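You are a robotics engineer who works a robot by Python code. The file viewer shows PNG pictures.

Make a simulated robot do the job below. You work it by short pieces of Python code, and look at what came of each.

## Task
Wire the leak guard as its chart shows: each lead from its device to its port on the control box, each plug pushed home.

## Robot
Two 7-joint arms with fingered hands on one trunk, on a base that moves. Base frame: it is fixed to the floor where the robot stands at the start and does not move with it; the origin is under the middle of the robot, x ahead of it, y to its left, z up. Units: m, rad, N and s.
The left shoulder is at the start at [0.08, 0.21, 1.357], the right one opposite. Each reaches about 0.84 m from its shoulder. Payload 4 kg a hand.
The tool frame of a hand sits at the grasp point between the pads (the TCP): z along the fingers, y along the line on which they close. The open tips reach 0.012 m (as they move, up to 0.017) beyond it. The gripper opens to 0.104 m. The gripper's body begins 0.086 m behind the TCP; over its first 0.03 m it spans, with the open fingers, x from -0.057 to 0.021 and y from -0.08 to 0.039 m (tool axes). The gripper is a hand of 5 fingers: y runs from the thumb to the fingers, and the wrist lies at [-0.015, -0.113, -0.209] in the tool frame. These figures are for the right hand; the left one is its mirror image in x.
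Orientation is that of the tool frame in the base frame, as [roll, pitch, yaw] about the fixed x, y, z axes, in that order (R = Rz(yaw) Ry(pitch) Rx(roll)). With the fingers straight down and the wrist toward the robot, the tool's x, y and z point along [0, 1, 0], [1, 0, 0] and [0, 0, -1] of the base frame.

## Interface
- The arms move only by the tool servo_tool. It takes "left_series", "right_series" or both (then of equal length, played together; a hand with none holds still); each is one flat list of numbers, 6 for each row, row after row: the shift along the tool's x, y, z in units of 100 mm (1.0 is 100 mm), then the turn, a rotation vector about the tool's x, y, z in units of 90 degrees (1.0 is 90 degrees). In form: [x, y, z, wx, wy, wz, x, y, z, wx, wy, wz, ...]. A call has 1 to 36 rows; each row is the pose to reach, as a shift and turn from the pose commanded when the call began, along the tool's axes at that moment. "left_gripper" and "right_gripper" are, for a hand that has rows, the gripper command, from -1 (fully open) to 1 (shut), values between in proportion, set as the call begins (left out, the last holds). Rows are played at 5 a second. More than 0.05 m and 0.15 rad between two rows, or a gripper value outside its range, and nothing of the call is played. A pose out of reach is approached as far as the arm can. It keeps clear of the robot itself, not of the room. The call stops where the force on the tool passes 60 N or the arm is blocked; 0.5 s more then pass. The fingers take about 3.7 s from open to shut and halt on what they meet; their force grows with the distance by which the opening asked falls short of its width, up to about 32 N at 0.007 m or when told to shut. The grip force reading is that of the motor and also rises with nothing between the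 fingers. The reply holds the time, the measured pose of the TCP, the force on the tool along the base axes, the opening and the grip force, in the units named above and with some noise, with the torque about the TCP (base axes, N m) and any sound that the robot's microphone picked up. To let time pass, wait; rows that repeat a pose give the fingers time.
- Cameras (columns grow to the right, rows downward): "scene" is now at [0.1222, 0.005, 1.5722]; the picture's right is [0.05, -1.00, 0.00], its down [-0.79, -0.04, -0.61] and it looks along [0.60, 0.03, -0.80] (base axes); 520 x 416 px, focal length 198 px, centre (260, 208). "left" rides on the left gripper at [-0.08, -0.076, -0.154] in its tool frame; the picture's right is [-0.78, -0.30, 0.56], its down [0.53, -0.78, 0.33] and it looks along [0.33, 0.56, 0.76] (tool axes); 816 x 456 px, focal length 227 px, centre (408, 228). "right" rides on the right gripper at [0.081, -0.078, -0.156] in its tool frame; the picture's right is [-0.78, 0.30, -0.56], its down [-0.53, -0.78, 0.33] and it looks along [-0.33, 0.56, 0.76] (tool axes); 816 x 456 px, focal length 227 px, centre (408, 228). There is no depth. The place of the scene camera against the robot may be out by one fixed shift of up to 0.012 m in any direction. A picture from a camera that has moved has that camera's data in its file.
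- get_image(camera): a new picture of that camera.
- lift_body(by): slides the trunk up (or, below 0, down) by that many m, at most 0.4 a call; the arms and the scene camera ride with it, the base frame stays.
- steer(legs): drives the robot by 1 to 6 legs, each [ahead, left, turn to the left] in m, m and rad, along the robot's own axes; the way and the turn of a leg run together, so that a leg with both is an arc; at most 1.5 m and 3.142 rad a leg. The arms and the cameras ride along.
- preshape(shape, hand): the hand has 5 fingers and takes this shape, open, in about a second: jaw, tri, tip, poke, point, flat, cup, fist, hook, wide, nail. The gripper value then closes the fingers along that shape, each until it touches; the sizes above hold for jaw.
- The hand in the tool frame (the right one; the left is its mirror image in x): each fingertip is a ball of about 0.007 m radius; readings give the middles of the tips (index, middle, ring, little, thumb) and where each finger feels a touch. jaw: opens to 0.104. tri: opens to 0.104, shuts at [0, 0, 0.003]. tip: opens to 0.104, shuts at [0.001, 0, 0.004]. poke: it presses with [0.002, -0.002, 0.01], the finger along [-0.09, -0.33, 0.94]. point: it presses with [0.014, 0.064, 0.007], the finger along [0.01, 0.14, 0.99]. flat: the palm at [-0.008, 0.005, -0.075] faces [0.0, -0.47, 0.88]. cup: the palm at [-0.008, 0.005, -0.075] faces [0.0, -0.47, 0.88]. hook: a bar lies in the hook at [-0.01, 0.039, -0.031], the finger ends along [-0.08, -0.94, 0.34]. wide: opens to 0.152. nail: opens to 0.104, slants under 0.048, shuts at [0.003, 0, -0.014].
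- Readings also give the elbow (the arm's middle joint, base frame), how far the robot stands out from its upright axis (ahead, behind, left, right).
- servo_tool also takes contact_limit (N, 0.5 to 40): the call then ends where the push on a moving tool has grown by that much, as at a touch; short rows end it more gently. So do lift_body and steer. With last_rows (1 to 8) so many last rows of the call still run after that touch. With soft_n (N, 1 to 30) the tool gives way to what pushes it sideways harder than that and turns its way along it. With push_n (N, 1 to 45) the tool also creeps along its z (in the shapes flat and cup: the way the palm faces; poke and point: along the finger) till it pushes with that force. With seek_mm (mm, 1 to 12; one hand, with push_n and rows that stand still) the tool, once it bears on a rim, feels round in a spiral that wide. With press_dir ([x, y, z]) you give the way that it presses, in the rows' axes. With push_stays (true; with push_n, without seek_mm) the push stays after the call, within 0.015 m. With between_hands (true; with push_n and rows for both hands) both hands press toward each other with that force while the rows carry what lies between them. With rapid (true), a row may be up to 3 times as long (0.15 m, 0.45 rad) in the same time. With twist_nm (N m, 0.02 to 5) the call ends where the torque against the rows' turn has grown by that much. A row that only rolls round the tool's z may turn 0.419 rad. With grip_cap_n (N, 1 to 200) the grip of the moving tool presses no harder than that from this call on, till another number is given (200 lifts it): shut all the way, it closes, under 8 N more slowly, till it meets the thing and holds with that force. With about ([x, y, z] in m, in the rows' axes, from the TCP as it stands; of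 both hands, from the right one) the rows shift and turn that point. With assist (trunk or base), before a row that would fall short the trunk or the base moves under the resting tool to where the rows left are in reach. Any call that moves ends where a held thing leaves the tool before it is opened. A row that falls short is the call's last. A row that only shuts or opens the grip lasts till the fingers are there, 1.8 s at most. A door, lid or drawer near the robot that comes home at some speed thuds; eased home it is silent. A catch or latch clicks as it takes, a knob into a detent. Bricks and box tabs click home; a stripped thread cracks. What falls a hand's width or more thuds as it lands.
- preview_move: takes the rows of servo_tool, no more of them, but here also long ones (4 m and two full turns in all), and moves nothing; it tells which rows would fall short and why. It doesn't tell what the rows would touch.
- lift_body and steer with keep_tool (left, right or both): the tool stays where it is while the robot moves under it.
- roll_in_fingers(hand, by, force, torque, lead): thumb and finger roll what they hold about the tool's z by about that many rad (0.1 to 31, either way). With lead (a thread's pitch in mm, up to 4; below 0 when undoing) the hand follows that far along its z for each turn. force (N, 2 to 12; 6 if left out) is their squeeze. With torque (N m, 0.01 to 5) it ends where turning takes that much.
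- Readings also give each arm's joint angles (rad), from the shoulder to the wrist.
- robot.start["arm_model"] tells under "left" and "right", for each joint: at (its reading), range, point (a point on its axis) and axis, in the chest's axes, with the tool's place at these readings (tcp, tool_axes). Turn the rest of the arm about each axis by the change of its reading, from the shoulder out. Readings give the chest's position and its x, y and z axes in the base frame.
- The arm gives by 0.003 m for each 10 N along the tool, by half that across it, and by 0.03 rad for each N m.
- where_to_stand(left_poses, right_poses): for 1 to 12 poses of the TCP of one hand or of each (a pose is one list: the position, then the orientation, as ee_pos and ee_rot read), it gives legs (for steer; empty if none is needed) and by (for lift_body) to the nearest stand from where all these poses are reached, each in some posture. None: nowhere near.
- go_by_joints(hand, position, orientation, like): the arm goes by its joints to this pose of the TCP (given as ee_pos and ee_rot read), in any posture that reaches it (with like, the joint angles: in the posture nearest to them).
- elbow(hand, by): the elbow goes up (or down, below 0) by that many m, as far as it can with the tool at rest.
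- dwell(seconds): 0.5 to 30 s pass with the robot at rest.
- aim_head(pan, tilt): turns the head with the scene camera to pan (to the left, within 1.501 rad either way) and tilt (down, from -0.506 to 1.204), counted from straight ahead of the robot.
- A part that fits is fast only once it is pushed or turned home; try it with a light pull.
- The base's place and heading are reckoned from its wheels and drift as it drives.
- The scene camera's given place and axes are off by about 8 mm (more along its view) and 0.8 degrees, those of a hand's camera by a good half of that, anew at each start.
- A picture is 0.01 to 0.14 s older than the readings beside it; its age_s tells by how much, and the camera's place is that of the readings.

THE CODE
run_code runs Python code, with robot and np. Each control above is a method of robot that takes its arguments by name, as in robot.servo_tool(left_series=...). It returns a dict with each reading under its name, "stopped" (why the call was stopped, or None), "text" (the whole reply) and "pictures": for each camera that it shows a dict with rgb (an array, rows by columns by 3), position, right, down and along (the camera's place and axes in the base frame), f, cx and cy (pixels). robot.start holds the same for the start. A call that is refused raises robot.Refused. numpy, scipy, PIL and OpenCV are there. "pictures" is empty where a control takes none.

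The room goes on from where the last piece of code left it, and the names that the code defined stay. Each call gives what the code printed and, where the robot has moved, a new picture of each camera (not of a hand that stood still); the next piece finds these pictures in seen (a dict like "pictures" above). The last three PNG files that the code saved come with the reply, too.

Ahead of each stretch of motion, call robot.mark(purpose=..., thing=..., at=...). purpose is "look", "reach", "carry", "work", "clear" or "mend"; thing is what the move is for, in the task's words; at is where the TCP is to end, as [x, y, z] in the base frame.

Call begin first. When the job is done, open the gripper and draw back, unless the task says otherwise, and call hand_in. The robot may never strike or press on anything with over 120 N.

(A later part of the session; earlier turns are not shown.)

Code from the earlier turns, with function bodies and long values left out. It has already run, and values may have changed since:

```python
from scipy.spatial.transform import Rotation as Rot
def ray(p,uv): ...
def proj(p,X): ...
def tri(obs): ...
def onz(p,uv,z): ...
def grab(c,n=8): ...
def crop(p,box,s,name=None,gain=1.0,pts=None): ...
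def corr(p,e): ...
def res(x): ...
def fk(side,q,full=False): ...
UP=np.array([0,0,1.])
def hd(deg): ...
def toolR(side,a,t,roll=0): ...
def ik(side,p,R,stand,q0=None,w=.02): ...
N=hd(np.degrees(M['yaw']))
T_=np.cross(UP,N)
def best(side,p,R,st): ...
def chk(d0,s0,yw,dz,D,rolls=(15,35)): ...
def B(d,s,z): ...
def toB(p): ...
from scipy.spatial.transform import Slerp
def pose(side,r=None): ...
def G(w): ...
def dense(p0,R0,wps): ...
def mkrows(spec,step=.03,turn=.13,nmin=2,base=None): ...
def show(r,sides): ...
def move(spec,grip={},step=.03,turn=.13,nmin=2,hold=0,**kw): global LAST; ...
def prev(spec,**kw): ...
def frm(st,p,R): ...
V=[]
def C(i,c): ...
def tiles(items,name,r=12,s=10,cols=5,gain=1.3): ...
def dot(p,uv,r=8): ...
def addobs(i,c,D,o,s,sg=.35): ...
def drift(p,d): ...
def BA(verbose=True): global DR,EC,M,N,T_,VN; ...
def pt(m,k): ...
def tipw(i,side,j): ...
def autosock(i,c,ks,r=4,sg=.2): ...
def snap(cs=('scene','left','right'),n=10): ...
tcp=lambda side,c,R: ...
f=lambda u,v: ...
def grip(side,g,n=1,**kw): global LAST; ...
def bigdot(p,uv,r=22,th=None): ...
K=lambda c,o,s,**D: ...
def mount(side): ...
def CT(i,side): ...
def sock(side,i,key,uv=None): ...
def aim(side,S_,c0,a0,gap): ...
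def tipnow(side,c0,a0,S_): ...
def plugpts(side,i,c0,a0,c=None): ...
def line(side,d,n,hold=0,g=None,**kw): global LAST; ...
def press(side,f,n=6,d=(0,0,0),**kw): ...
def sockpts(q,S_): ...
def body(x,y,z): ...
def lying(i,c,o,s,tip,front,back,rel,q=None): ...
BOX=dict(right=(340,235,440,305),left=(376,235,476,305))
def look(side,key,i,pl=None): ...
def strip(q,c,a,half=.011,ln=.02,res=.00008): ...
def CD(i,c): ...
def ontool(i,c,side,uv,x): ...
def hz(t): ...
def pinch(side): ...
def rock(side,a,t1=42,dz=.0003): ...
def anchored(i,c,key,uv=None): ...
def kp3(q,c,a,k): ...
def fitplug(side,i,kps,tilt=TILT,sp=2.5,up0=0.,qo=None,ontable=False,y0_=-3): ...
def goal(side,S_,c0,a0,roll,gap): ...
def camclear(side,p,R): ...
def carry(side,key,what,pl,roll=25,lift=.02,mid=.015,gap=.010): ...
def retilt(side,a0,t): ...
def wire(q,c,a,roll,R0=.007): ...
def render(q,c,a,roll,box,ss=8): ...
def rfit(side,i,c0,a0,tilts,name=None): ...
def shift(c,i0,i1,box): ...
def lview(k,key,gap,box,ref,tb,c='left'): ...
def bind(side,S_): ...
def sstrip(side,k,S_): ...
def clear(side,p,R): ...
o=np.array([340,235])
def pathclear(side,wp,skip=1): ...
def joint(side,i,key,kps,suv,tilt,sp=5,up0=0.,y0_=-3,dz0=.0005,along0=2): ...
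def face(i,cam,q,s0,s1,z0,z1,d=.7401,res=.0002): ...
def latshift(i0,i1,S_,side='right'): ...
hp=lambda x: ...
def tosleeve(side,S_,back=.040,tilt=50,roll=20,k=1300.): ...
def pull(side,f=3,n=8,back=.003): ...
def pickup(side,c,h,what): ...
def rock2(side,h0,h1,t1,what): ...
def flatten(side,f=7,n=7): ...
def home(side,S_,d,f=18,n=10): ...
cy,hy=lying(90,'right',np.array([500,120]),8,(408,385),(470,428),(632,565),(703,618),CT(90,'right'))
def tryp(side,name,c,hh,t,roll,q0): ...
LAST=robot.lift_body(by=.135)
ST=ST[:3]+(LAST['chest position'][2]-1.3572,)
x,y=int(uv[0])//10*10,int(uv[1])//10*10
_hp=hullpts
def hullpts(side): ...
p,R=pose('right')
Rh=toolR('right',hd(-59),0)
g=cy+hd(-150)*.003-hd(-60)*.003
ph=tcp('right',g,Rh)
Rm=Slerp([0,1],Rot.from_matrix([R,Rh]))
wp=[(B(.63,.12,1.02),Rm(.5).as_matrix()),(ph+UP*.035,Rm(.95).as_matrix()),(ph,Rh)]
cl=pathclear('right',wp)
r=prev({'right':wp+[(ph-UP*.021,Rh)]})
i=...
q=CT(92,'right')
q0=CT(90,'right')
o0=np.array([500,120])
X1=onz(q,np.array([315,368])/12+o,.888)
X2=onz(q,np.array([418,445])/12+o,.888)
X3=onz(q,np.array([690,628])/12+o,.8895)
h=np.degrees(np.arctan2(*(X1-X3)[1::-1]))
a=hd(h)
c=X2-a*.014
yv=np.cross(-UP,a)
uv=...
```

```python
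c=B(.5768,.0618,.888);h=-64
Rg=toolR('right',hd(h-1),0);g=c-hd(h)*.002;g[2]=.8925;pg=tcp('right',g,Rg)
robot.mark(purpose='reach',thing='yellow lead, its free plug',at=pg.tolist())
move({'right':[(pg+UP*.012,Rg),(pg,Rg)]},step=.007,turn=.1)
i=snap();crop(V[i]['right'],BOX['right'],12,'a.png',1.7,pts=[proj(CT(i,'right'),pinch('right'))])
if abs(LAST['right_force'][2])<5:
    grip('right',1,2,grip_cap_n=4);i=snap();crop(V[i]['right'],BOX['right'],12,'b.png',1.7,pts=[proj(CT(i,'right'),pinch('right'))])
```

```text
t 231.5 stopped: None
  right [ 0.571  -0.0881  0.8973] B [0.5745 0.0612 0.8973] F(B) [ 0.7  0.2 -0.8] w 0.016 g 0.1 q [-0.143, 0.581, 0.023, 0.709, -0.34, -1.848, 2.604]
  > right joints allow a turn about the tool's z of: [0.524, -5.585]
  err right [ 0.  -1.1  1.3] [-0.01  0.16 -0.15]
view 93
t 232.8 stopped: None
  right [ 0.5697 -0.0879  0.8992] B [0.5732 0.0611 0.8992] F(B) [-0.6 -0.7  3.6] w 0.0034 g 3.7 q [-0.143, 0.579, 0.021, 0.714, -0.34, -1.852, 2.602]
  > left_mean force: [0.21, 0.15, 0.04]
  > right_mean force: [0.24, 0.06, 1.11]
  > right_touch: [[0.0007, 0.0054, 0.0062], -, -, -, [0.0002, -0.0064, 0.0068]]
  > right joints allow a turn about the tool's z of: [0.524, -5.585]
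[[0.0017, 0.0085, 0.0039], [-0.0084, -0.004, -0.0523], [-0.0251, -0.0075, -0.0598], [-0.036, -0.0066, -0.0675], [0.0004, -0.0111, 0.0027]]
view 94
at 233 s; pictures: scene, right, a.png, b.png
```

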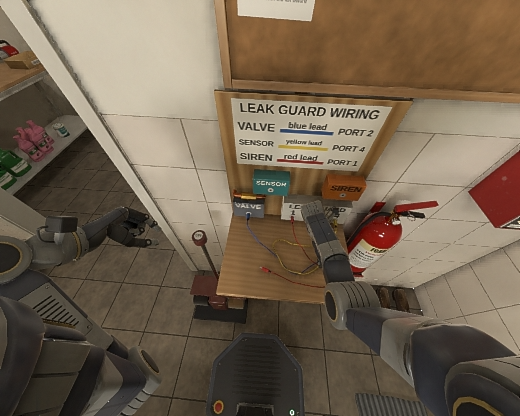

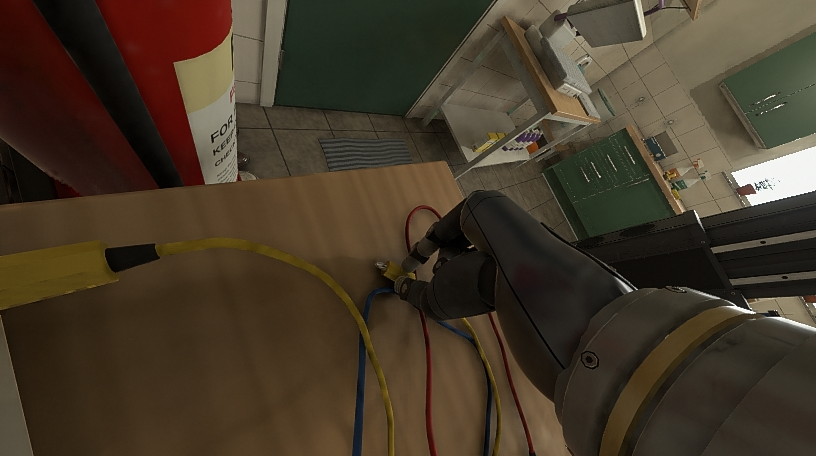

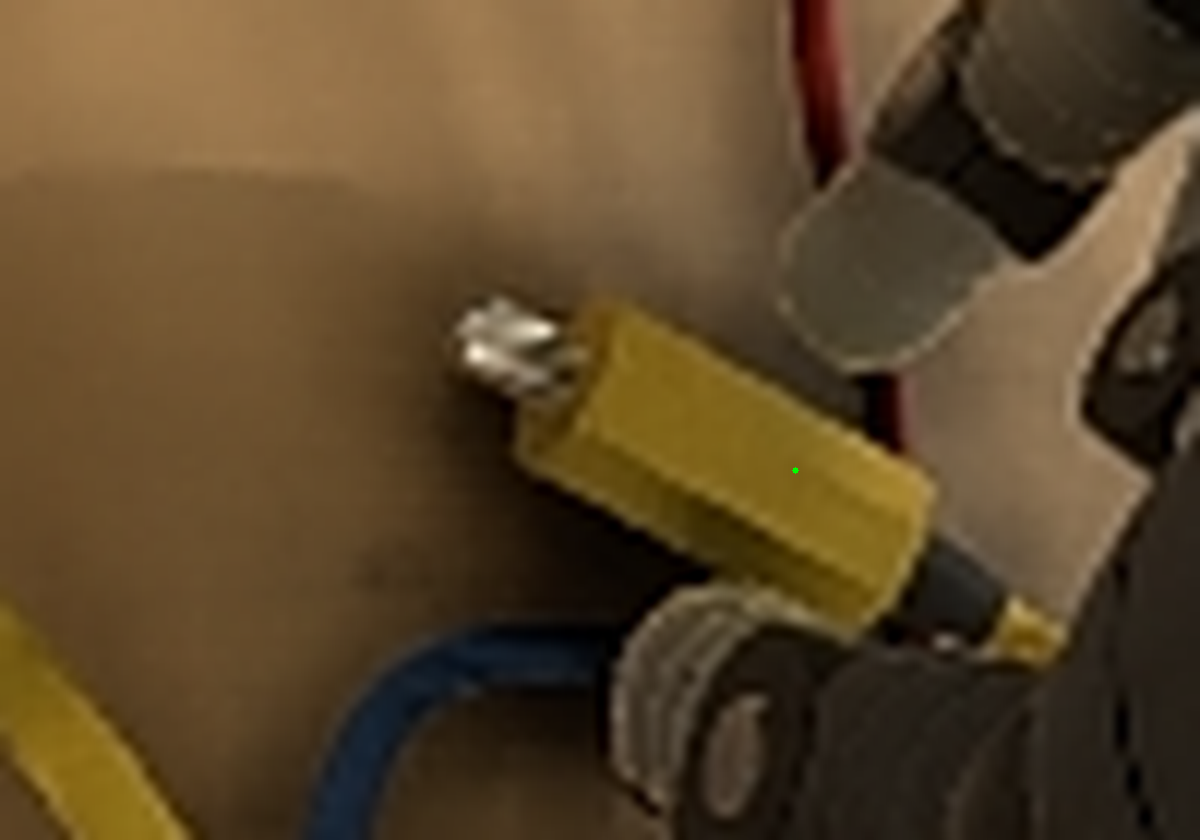

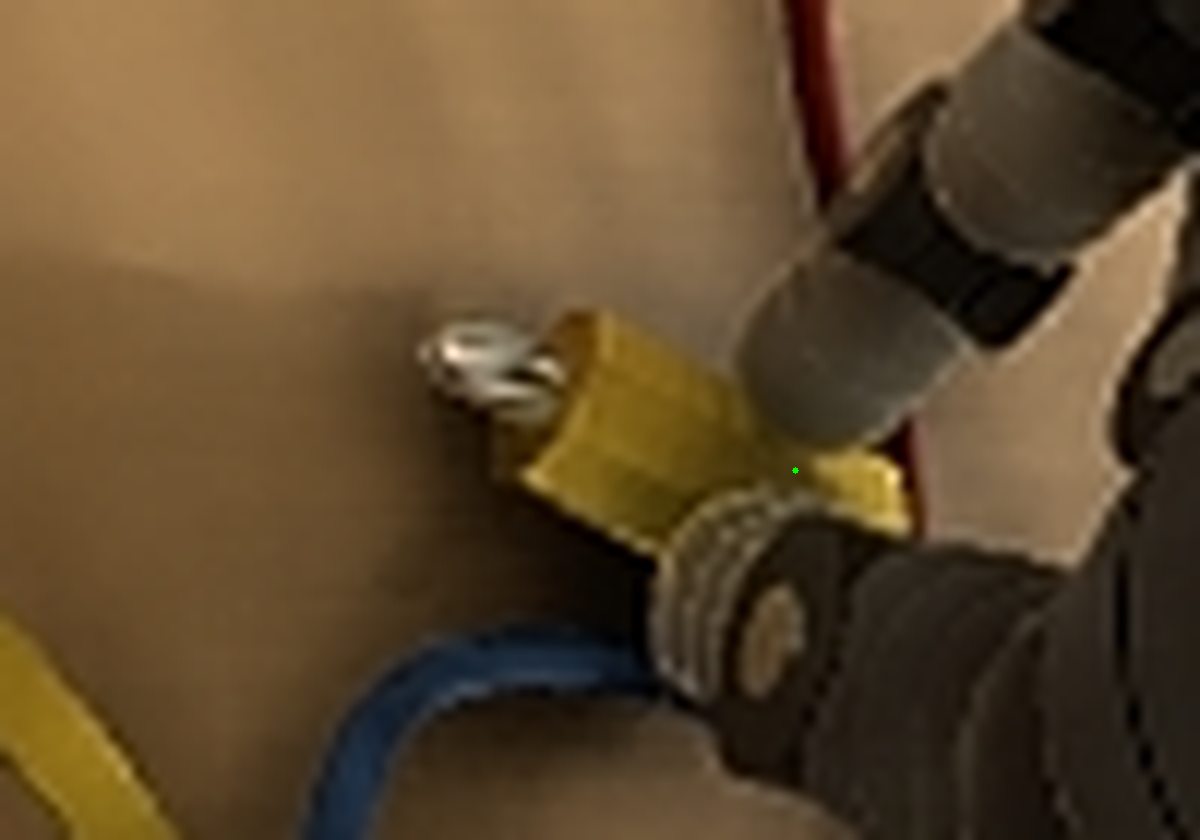

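```python
g0=pinch('right');wp=[]
for u,hh in ((.5,-59),(1,-46)):
    Rg=toolR('right',hd(hh),0);g=g0+(N*.017-T_*.022)*u;wp.append((tcp('right',g,Rg),Rg))
cl=pathclear('right',wp);r=prev({'right':wp})
if cl>3 and r['text'].startswith('every row'):
    robot.mark(purpose='carry',thing='yellow lead, its free plug (slid clear of the blue cord)',at=wp[-1][0].tolist())
    move({'right':wp},step=.007,turn=.09);i=snap();print(LAST['right_fingertips'])
    crop(V[i]['right'],BOX['right'],12,'a.png',1.7,pts=[proj(CT(i,'right'),pinch('right'))])
    crop(V[i]['left'],(560,250,640,320),13,'b.png',1.5)
```

```text
path clearance mm {'control': (24, 22), 'valve': (149, 30), 'sensor': (57, 38), 'siren': (10, 20), 'board': (53, 20)}
4 rows: every row is in reach
right fingertips at the last pose, as now bent (base frame): [[0.576, -0.121, 0.893], [0.579, -0.106, 0.949], [0.569, -0.091, 0.956], [0.561, -0.083, 0.963], [0.589, -0.107, 0.894]]
t 234.7 stopped: None
  right [ 0.5819 -0.1137  0.8992] B [0.5916 0.0392 0.8992] F(B) [-0.4  0.7  3.1] w 0.0037 g 3.6 q [-0.094, 0.524, -0.087, 0.796, -0.431, -1.763, 2.313]
  > right_touch: [[0.0006, 0.0036, 0.0066], -, -, -, [0.0005, -0.0065, 0.0066]]
  > right joints allow a turn about the tool's z of: [0.873, -5.061]
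  err right [1.1 0.3 0. ] [-0.1   0.27  0.11]
view 95
[[0.0008, 0.0099, 0.0039], [-0.0081, -0.0031, -0.0551], [-0.0244, -0.0058, -0.0622], [-0.0367, -0.0074, -0.0679], [0.0004, -0.0111, 0.0027]]
at 235 s; pictures: scene, right, a.png, b.png
```

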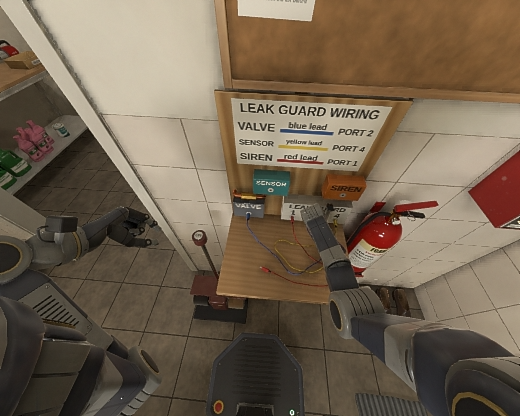

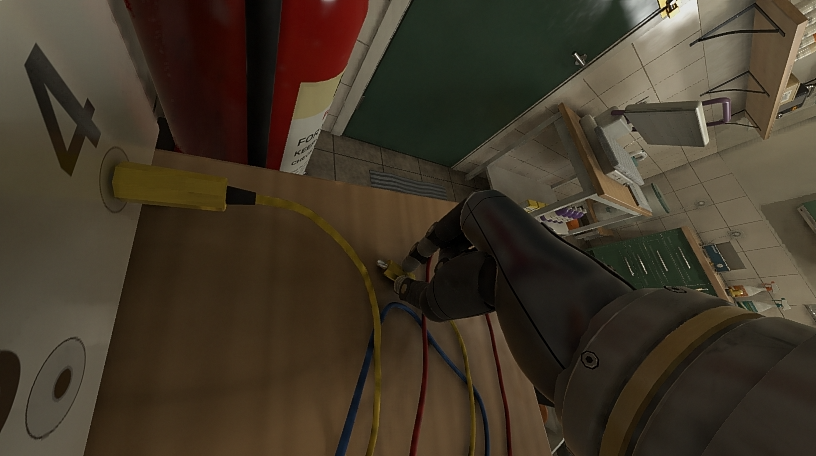

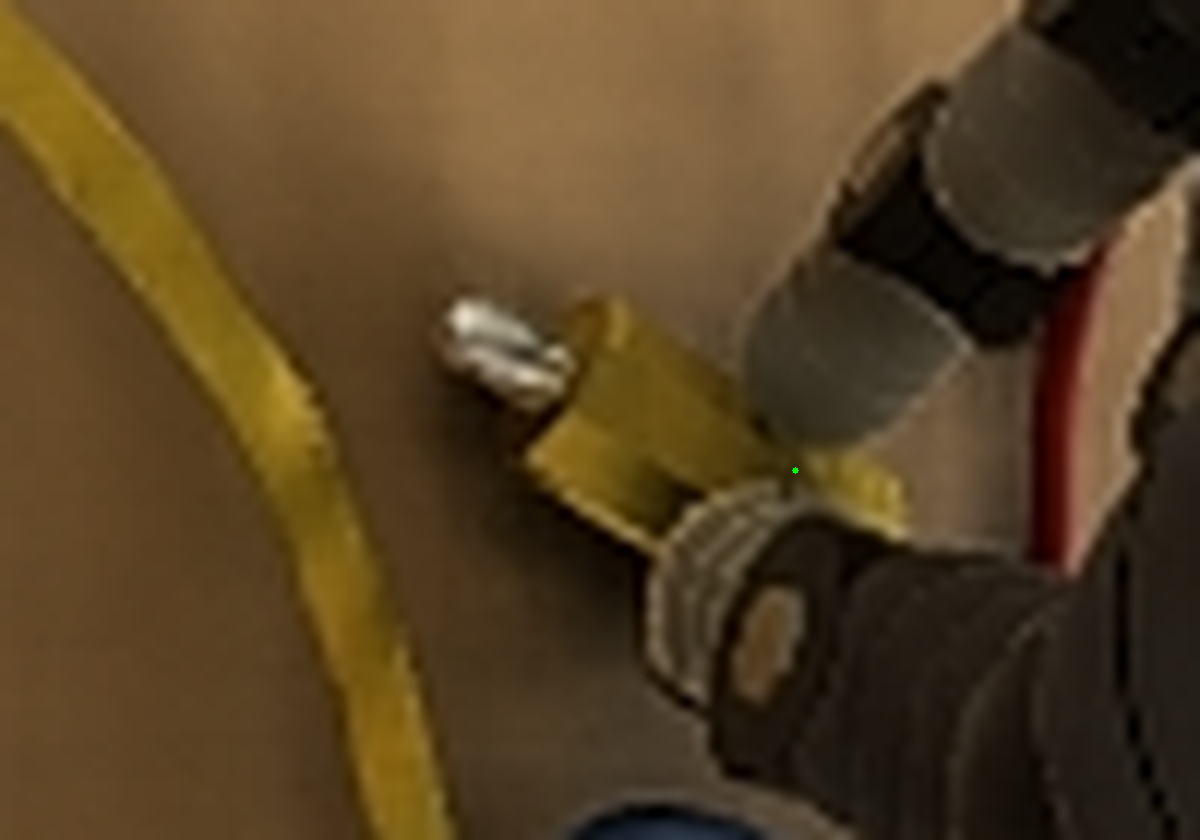

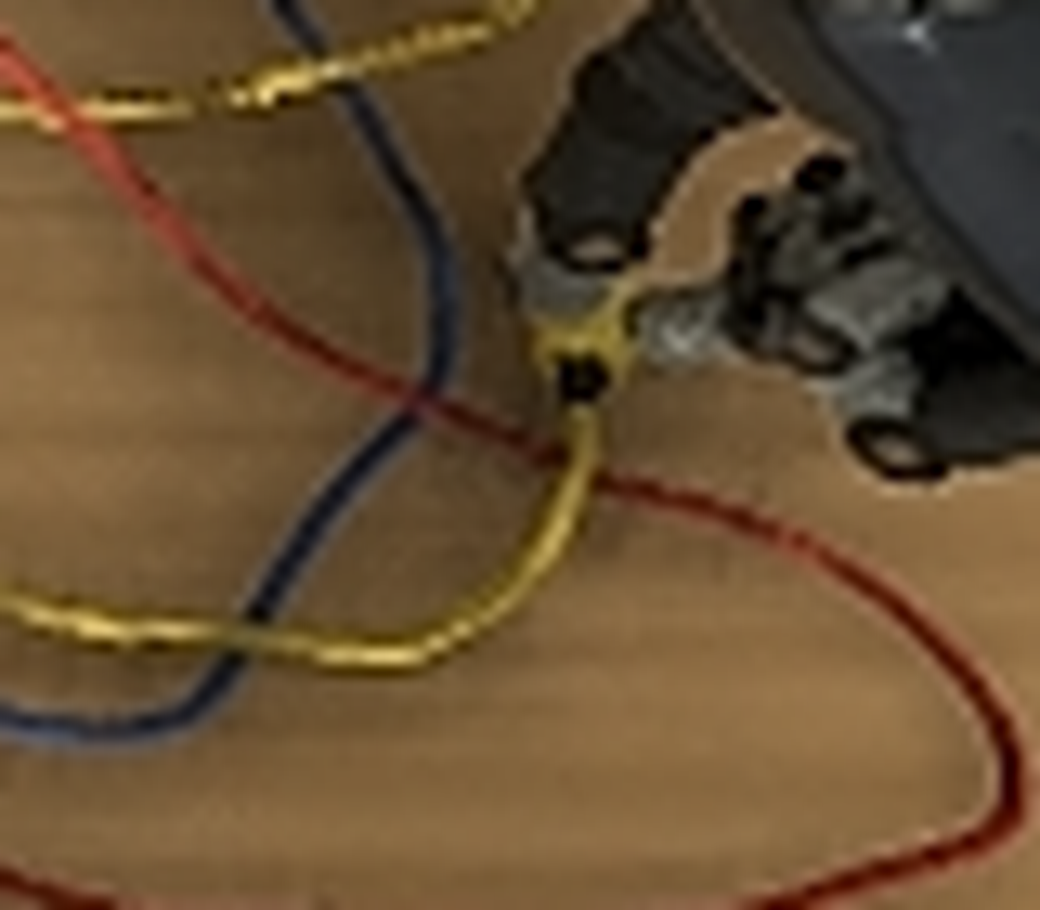

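```python
pl=fitplug('right',95,K('right',o,12,tip=(445,315),front=(562,385)),tilt=0,up0=-7,ontable=True)
robot.mark(purpose='reach',thing='yellow lead, its free plug',at=(pose('right')[0]-UP*.008).tolist())
grip('right',G(.018));i=snap()
crop(V[i]['right'],BOX['right'],12,'a.png',1.7,pts=[proj(CT(i,'right'),pinch('right')-UP*.006)])
```

```text
plug along,side,up mm; yaw,pitch deg [ 2.6  0.1 -7.3 -1.  -0.2] +- [0.5 0.7 0.7 2.2 2.2] rel tilt 0.2 res [ 0.9  0.8 -0.9 -0.9  0.4]
  centre [0.5946 0.0393 0.8883] dir [ 0.8657 -0.5005 -0.005 ]
t 236.2 stopped: None
  right [ 0.5813 -0.1139  0.8964] B [0.5911 0.0389 0.8964] F(B) [0.6 1.  0.2] w 0.0168 g 0.1 q [-0.094, 0.522, -0.087, 0.794, -0.433, -1.758, 2.313]
  > left_mean force: [-0.09, -0.21, -0.15]
  > right_mean force: [-0.19, 0.24, 1.08]
  > right joints allow a turn about the tool's z of: [0.873, -5.061]
[[0.0014, 0.0163, 0.0033], [-0.0088, -0.0037, -0.0483], [-0.0247, -0.0058, -0.0574], [-0.0368, -0.0073, -0.0614], [0.0002, -0.0171, 0.0028]]
view 96
at 236 s; pictures: scene, right, a.png
```

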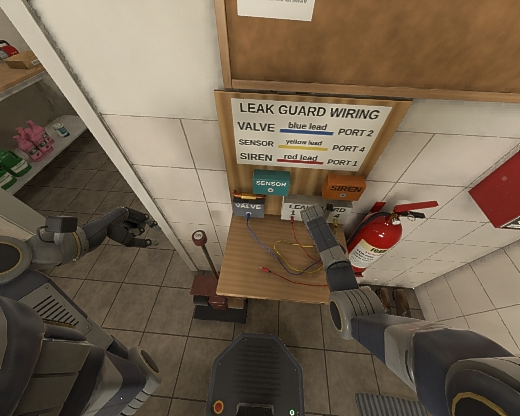

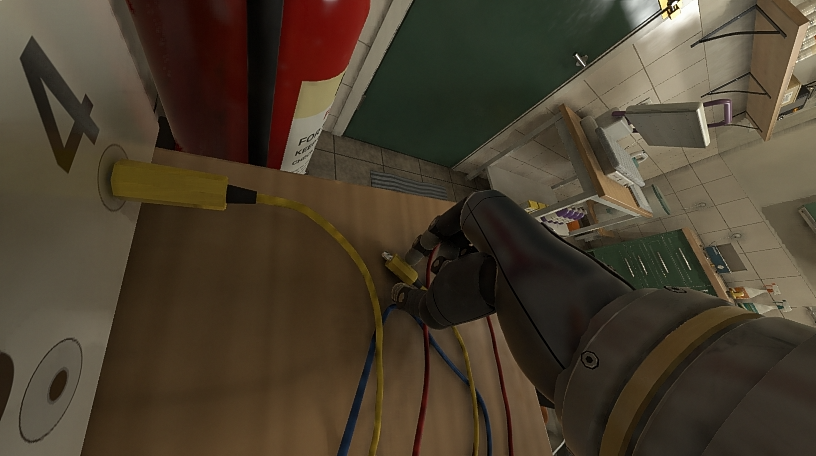

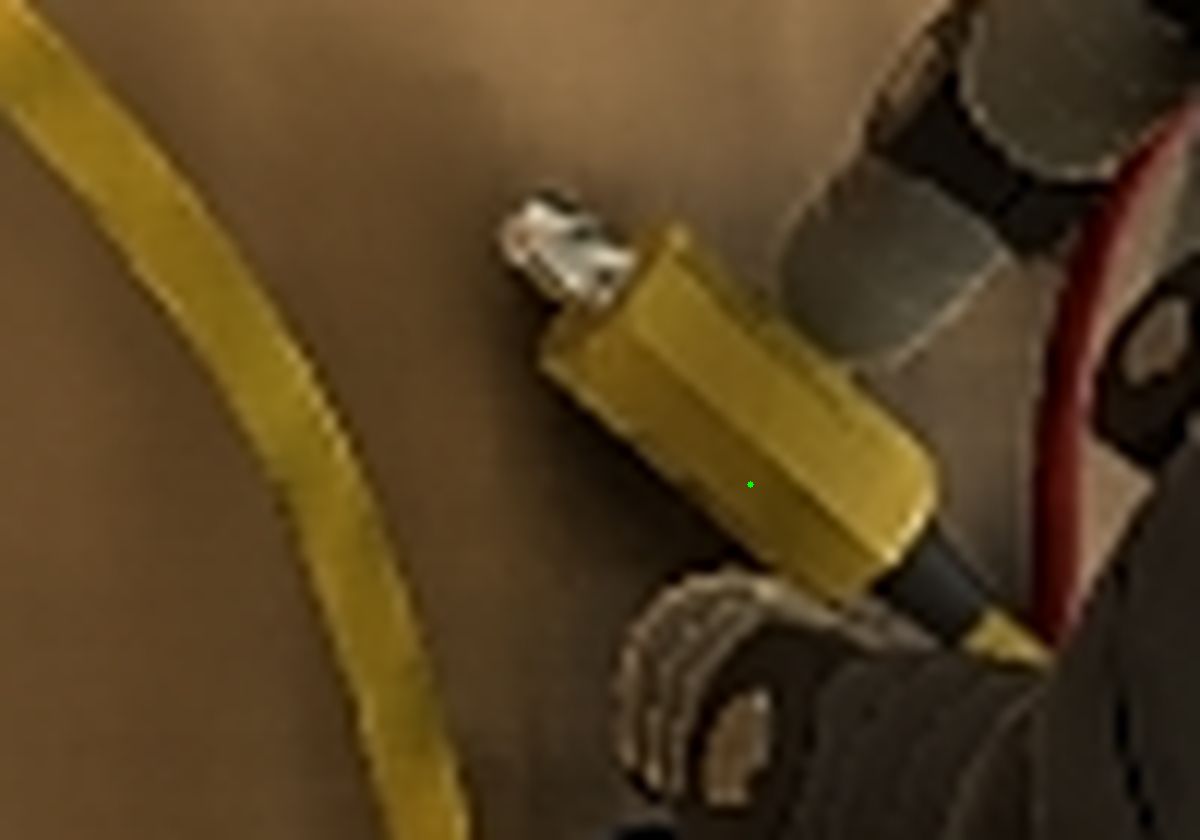

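```python
c,h=lying(96,'right',o,12,(512,210),(612,298),(878,540),(978,630),CT(96,'right'))
Rg=toolR('right',hd(h+1),0);g=c-hd(h)*.0025;g[2]=.8872;pg=tcp('right',g,Rg);wp=[(pg+UP*.003,Rg),(pg,Rg)]
cl=pathclear('right',wp);r=prev({'right':wp})
if cl>3 and r['text'].startswith('every row'):
    move({'right':wp},step=.005,turn=.09)
    grip('right',1,3,grip_cap_n=14,push_n=3);i=snap()
    crop(V[i]['right'],BOX['right'],12,'a.png',1.7,pts=[proj(CT(i,'right'),pinch('right'))])
    crop(V[i]['left'],(560,250,640,320),13,'b.png',1.5)
```

```text
right centre [0.5925 0.036  0.8883] heading -57.0 scale 1.004
path clearance mm {'control': (14, 22), 'valve': (153, 38), 'sensor': (65, 38), 'siren': (12, 20), 'board': (50, 22)}
3 rows: every row is in reach
right fingertips at the last pose, as now bent (base frame): [[0.566, -0.126, 0.887], [0.577, -0.107, 0.939], [0.57, -0.092, 0.949], [0.565, -0.082, 0.953], [0.593, -0.107, 0.888]]
t 237.4 stopped: None
  right [ 0.5783 -0.1157  0.8933] B [0.5886 0.0364 0.8933] F(B) [-0.8  0.2  3.2] w 0.0168 g 0.0 q [-0.093, 0.585, -0.028, 0.686, -0.4, -1.772, 2.456]
  > right_touch: [[0.0039, 0.0171, 0.0132], -, -, -, [0.0028, -0.0203, 0.0117]]
  > right joints allow a turn about the tool's z of: [0.698, -5.236]
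  err right [-0.8  0.2  2.6] [-0.3   0.04 -0.31]
t 239.1 stopped: None
  right [ 0.5787 -0.1155  0.8928] B [0.589  0.0367 0.8928] F(B) [0.3 1.  3.5] w 0.0046 g 13.7 q [-0.094, 0.585, -0.028, 0.686, -0.4, -1.772, 2.456]
  > left_mean force: [-0.03, 0.04, -0.09]
  > right_mean force: [-0.07, 0.35, 2.18]
  > right_touch: [[0.0077, 0.0049, 0.0049], -, -, -, [-0.0004, -0.0073, 0.0042]]
  > right joints allow a turn about the tool's z of: [0.698, -5.236]
[[0.0093, 0.0077, 0.0054], [-0.0091, -0.0039, -0.0548], [-0.0251, -0.0061, -0.0641], [-0.0366, -0.0071, -0.0679], [-0.0036, -0.011, 0.0028]]
view 97
at 240 s; pictures: scene, right, a.png, b.png
```

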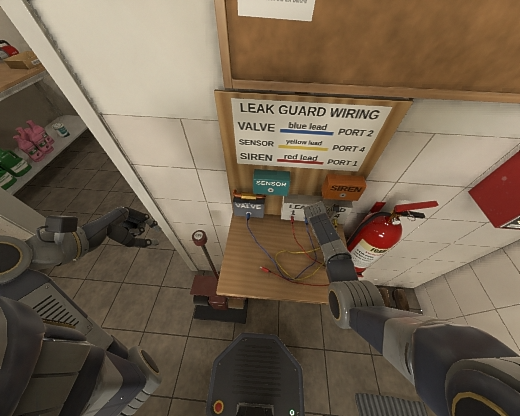

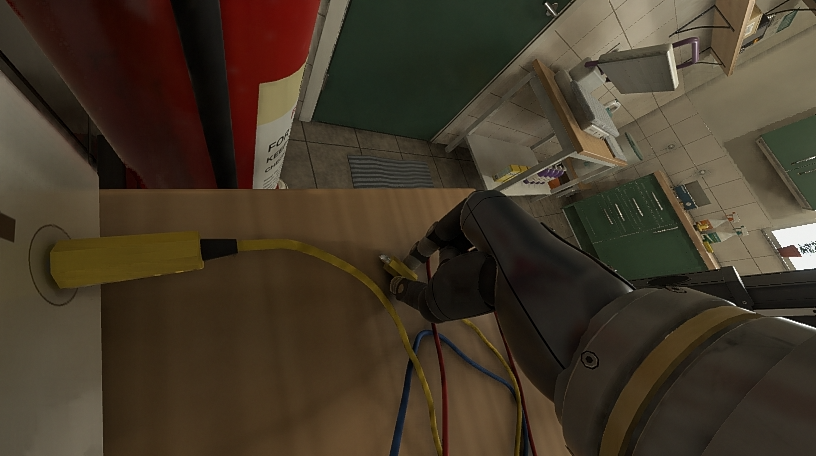

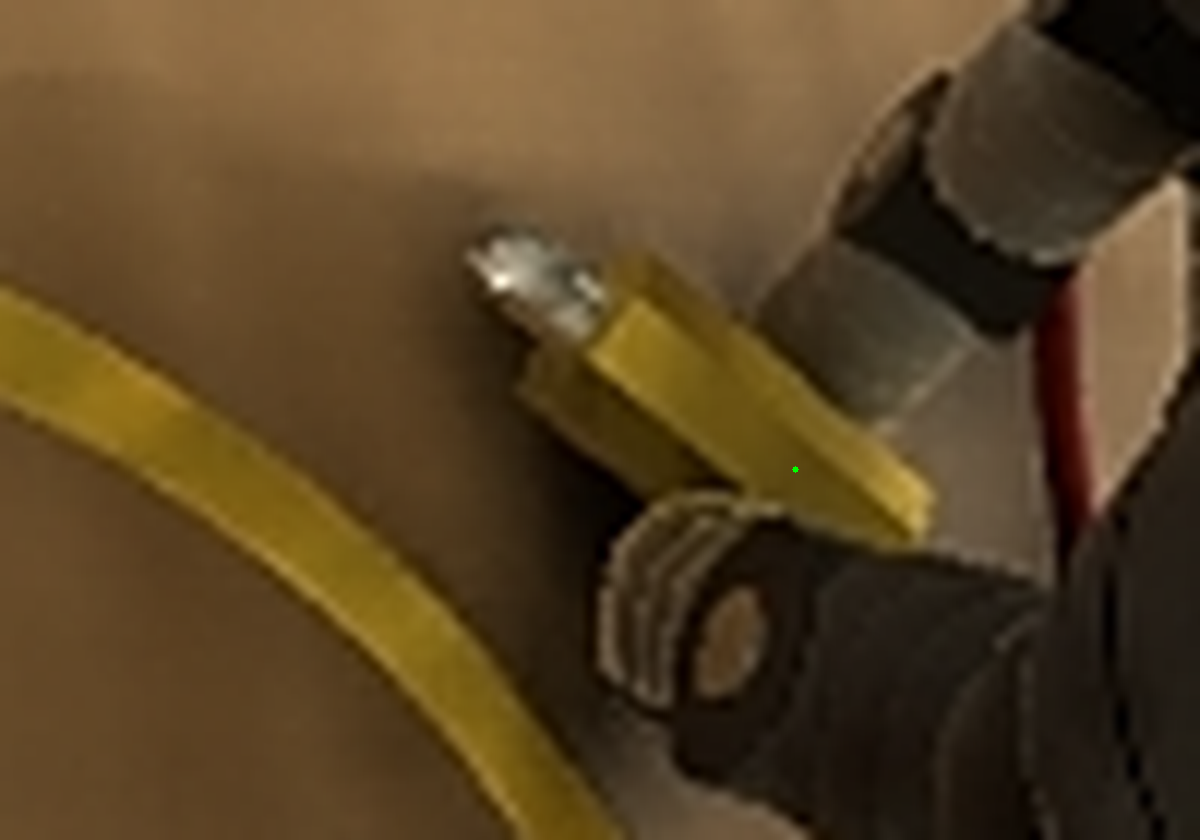

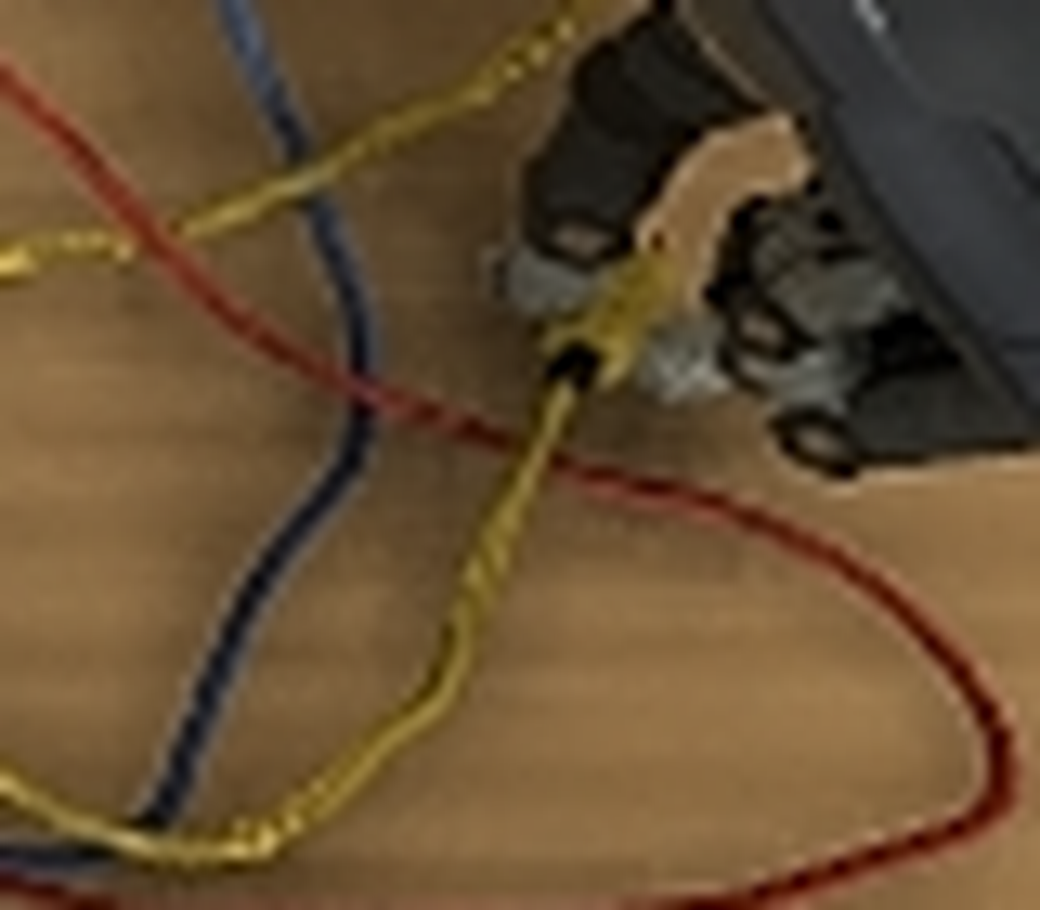

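```python
r=robot.preview_move(right_series=[0.]*6);print(r['text'])
import re
T5=np.array(eval(re.search(r'\[\[.*\]\]',r['text']).group(0)));p,R=pose('right');print(np.round((T5-p)@R,4))
i=snap()
crop(V[i]['right'],BOX['right'],12,'a.png',1.9,pts=[proj(CT(i,'right'),pinch('right'))])
crop(V[i]['left'],(440,170,700,360),6,'b.png',1.4);crop(V[96]['left'],(440,170,700,360),4,'c.png',1.4)
```

```text
every row is in reach
right fingertips at the last pose, as now bent (base frame): [[0.571, -0.123, 0.887], [0.575, -0.108, 0.95], [0.568, -0.093, 0.957], [0.563, -0.082, 0.962], [0.591, -0.112, 0.888]]
[[ 0.002   0.0105  0.0058]
 [-0.0082 -0.0009 -0.0572]
 [-0.0245 -0.0033 -0.0643]
 [-0.0364 -0.0053 -0.0693]
 [ 0.0039 -0.0122  0.0048]]
view 98
at 240 s; pictures: scene, a.png, b.png, c.png
```

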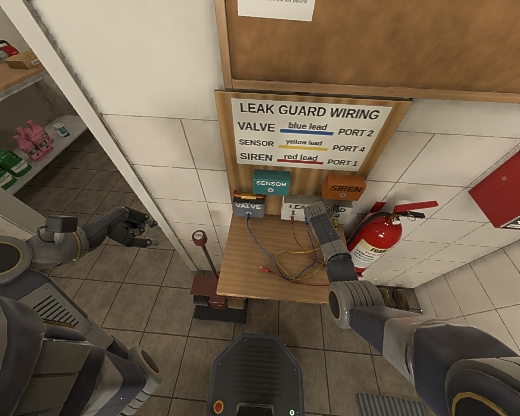

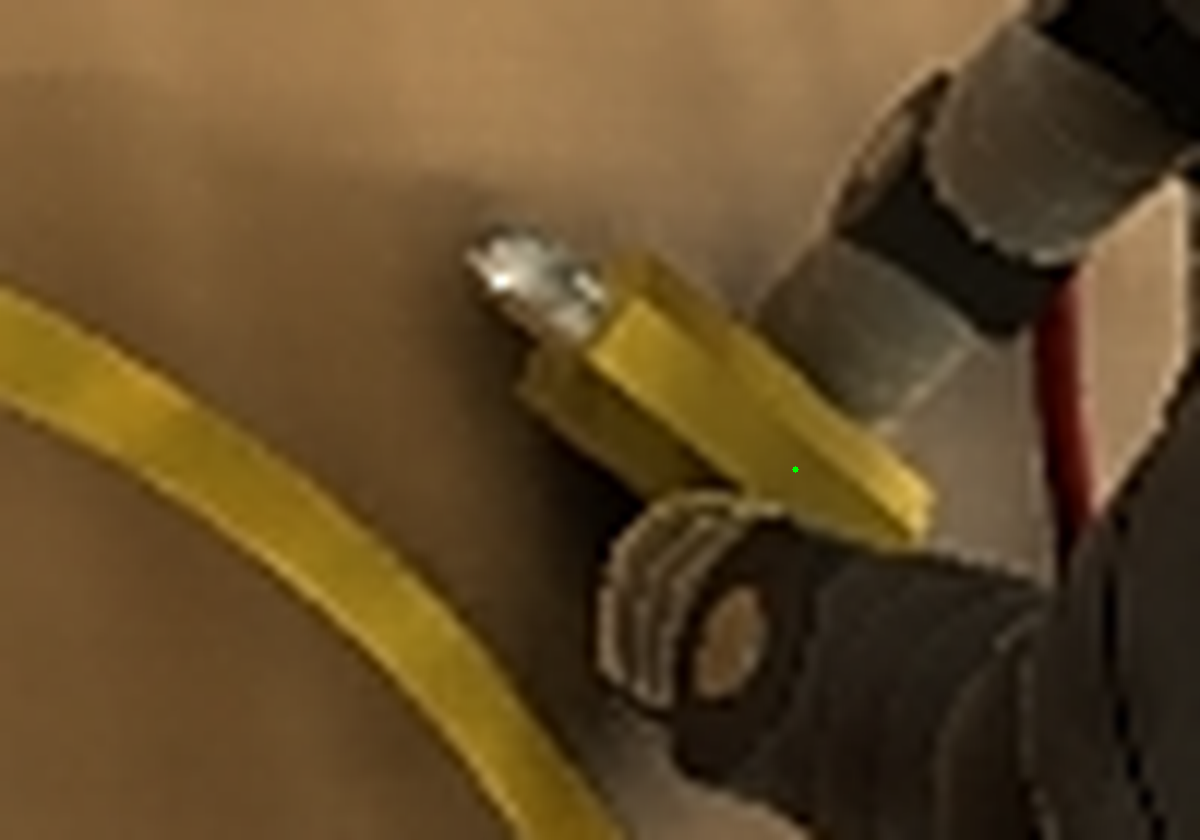

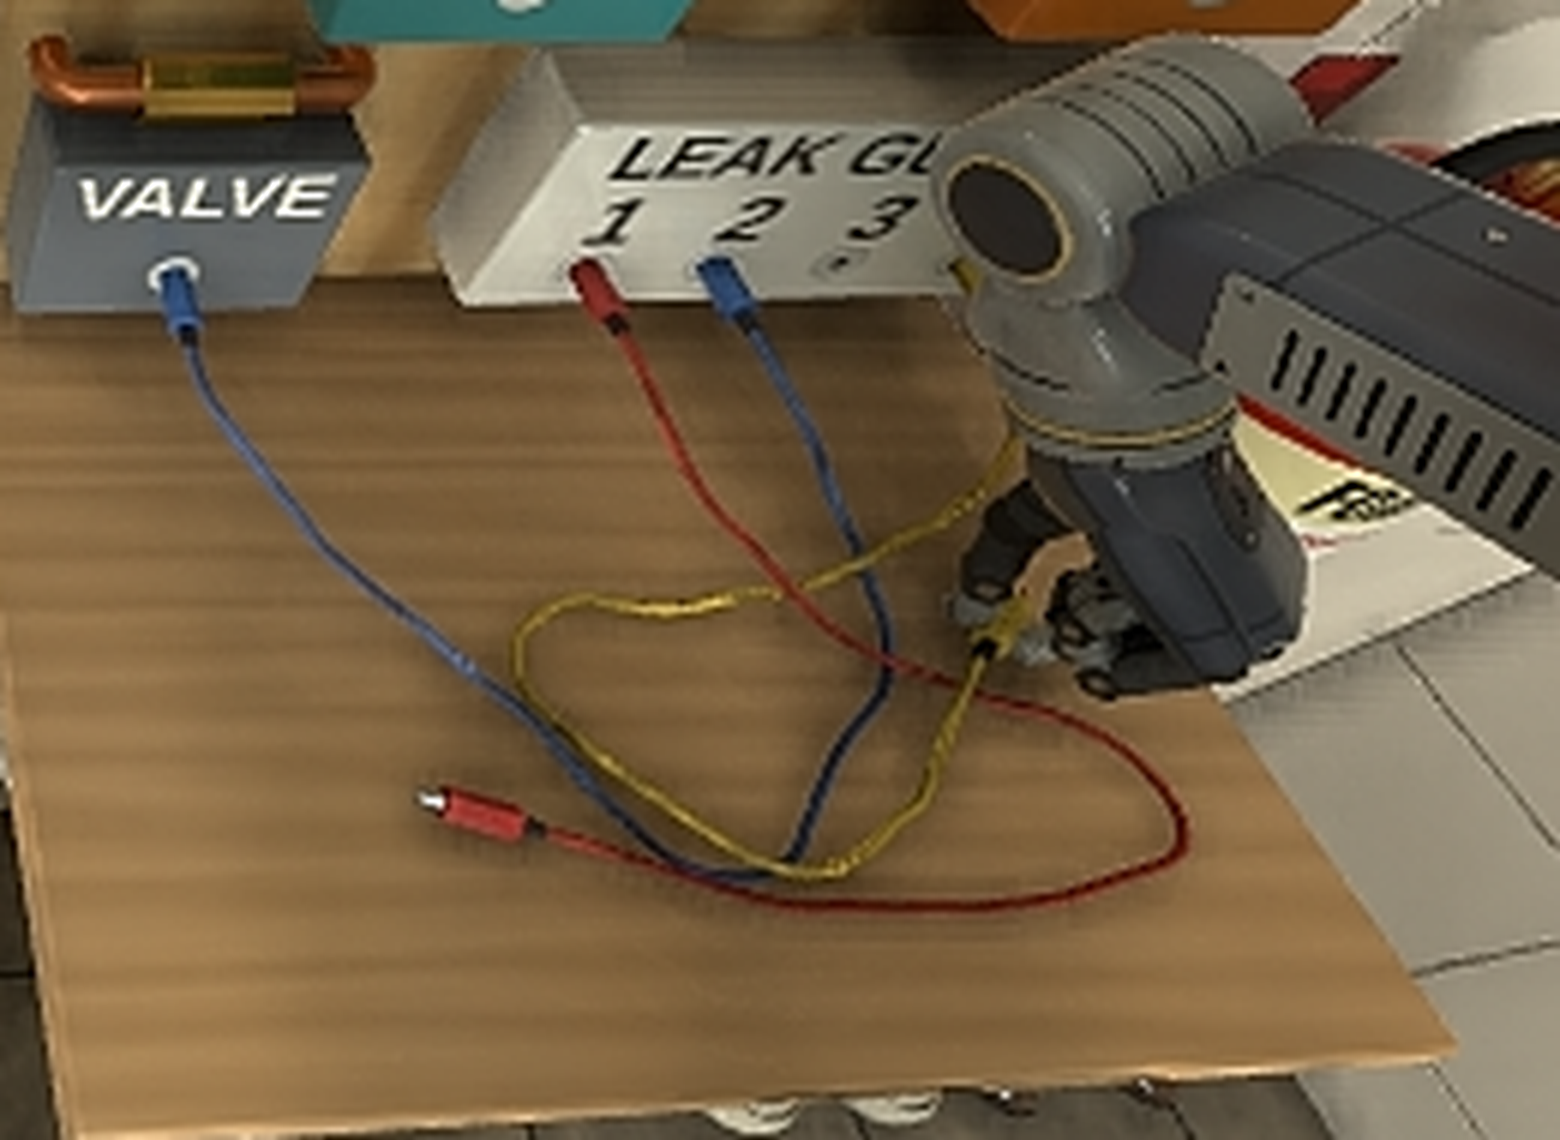

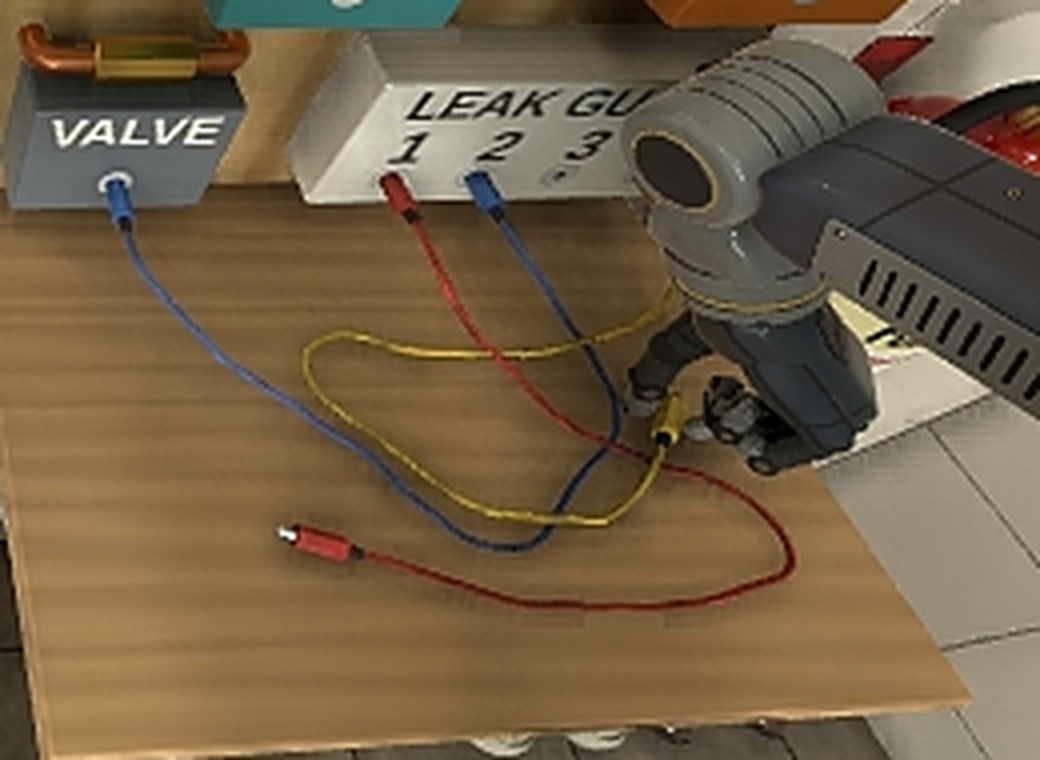

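```python
g=pinch('right');z0=g[2];wp=[]
for t,hh,dd in ((6,-38,.004),(16,-20,.007),(31,-3,.009),(48,8,.009)):
    Rg=toolR('right',hd(hh),t);cc=g-N*dd;cc[2]=z0+(hz(t)-hz(0))*1.2+.0008;wp.append((tcp('right',cc,Rg),Rg))
cl=pathclear('right',wp);r=prev({'right':wp},turn=.11,step=.006)
print(np.round(ik('right',*wp[-1],ST,[.4,0,-.6,1.3,-1,-1,2.4])[0],2))
if cl>3 and r['text'].startswith('every row'):
    robot.mark(purpose='carry',thing='yellow lead, plug to the sensor',at=wp[-1][0].tolist())
    move({'right':wp},turn=.11,step=.006,grip_cap_n=10);print(LAST['right_fingertips']);i=snap()
    crop(V[i]['right'],BOX['right'],12,'a.png',1.8,pts=[proj(CT(i,'right'),pinch('right'))])
    crop(V[i]['left'],(560,250,640,320),13,'b.png',1.5)
```

```text
path clearance mm {'control': (19, 22), 'valve': (154, 38), 'sensor': (67, 38), 'siren': (16, 20), 'board': (54, 22)}
17 rows: every row is in reach
right fingertips at the last pose, as now bent (base frame): [[0.574, -0.125, 0.89], [0.519, -0.12, 0.925], [0.503, -0.121, 0.918], [0.491, -0.12, 0.912], [0.572, -0.102, 0.893]]
[ 0.38 -0.3  -0.21  1.35 -1.33 -0.24  2.48]
t 243.8 stopped: None
  right [ 0.5699 -0.1146  0.8969] B [0.5802 0.0353 0.8969] F(B) [ 1.3 -0.3  9.5] w 0.0031 g 4.7 q [0.049, -0.286, -0.01, 1.354, -1.321, -0.326, 2.592]
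  > right_touch: [[-0.0012, 0.0014, 0.0061], -, -, -, [-0.0005, -0.0037, 0.005]]
  > right joints allow a turn about the tool's z of: [2.793, 0.0]
  err right [ 0.8 -0.3  3. ] [-0.04 -0.71  0.15]
[[0.0019, 0.0048, 0.004], [-0.0081, -0.0029, -0.0569], [-0.0249, -0.0046, -0.0641], [-0.0367, -0.0065, -0.0691], [0.003, -0.0076, 0.0025]]
view 99
at 244 s; pictures: scene, right, a.png, b.png
```

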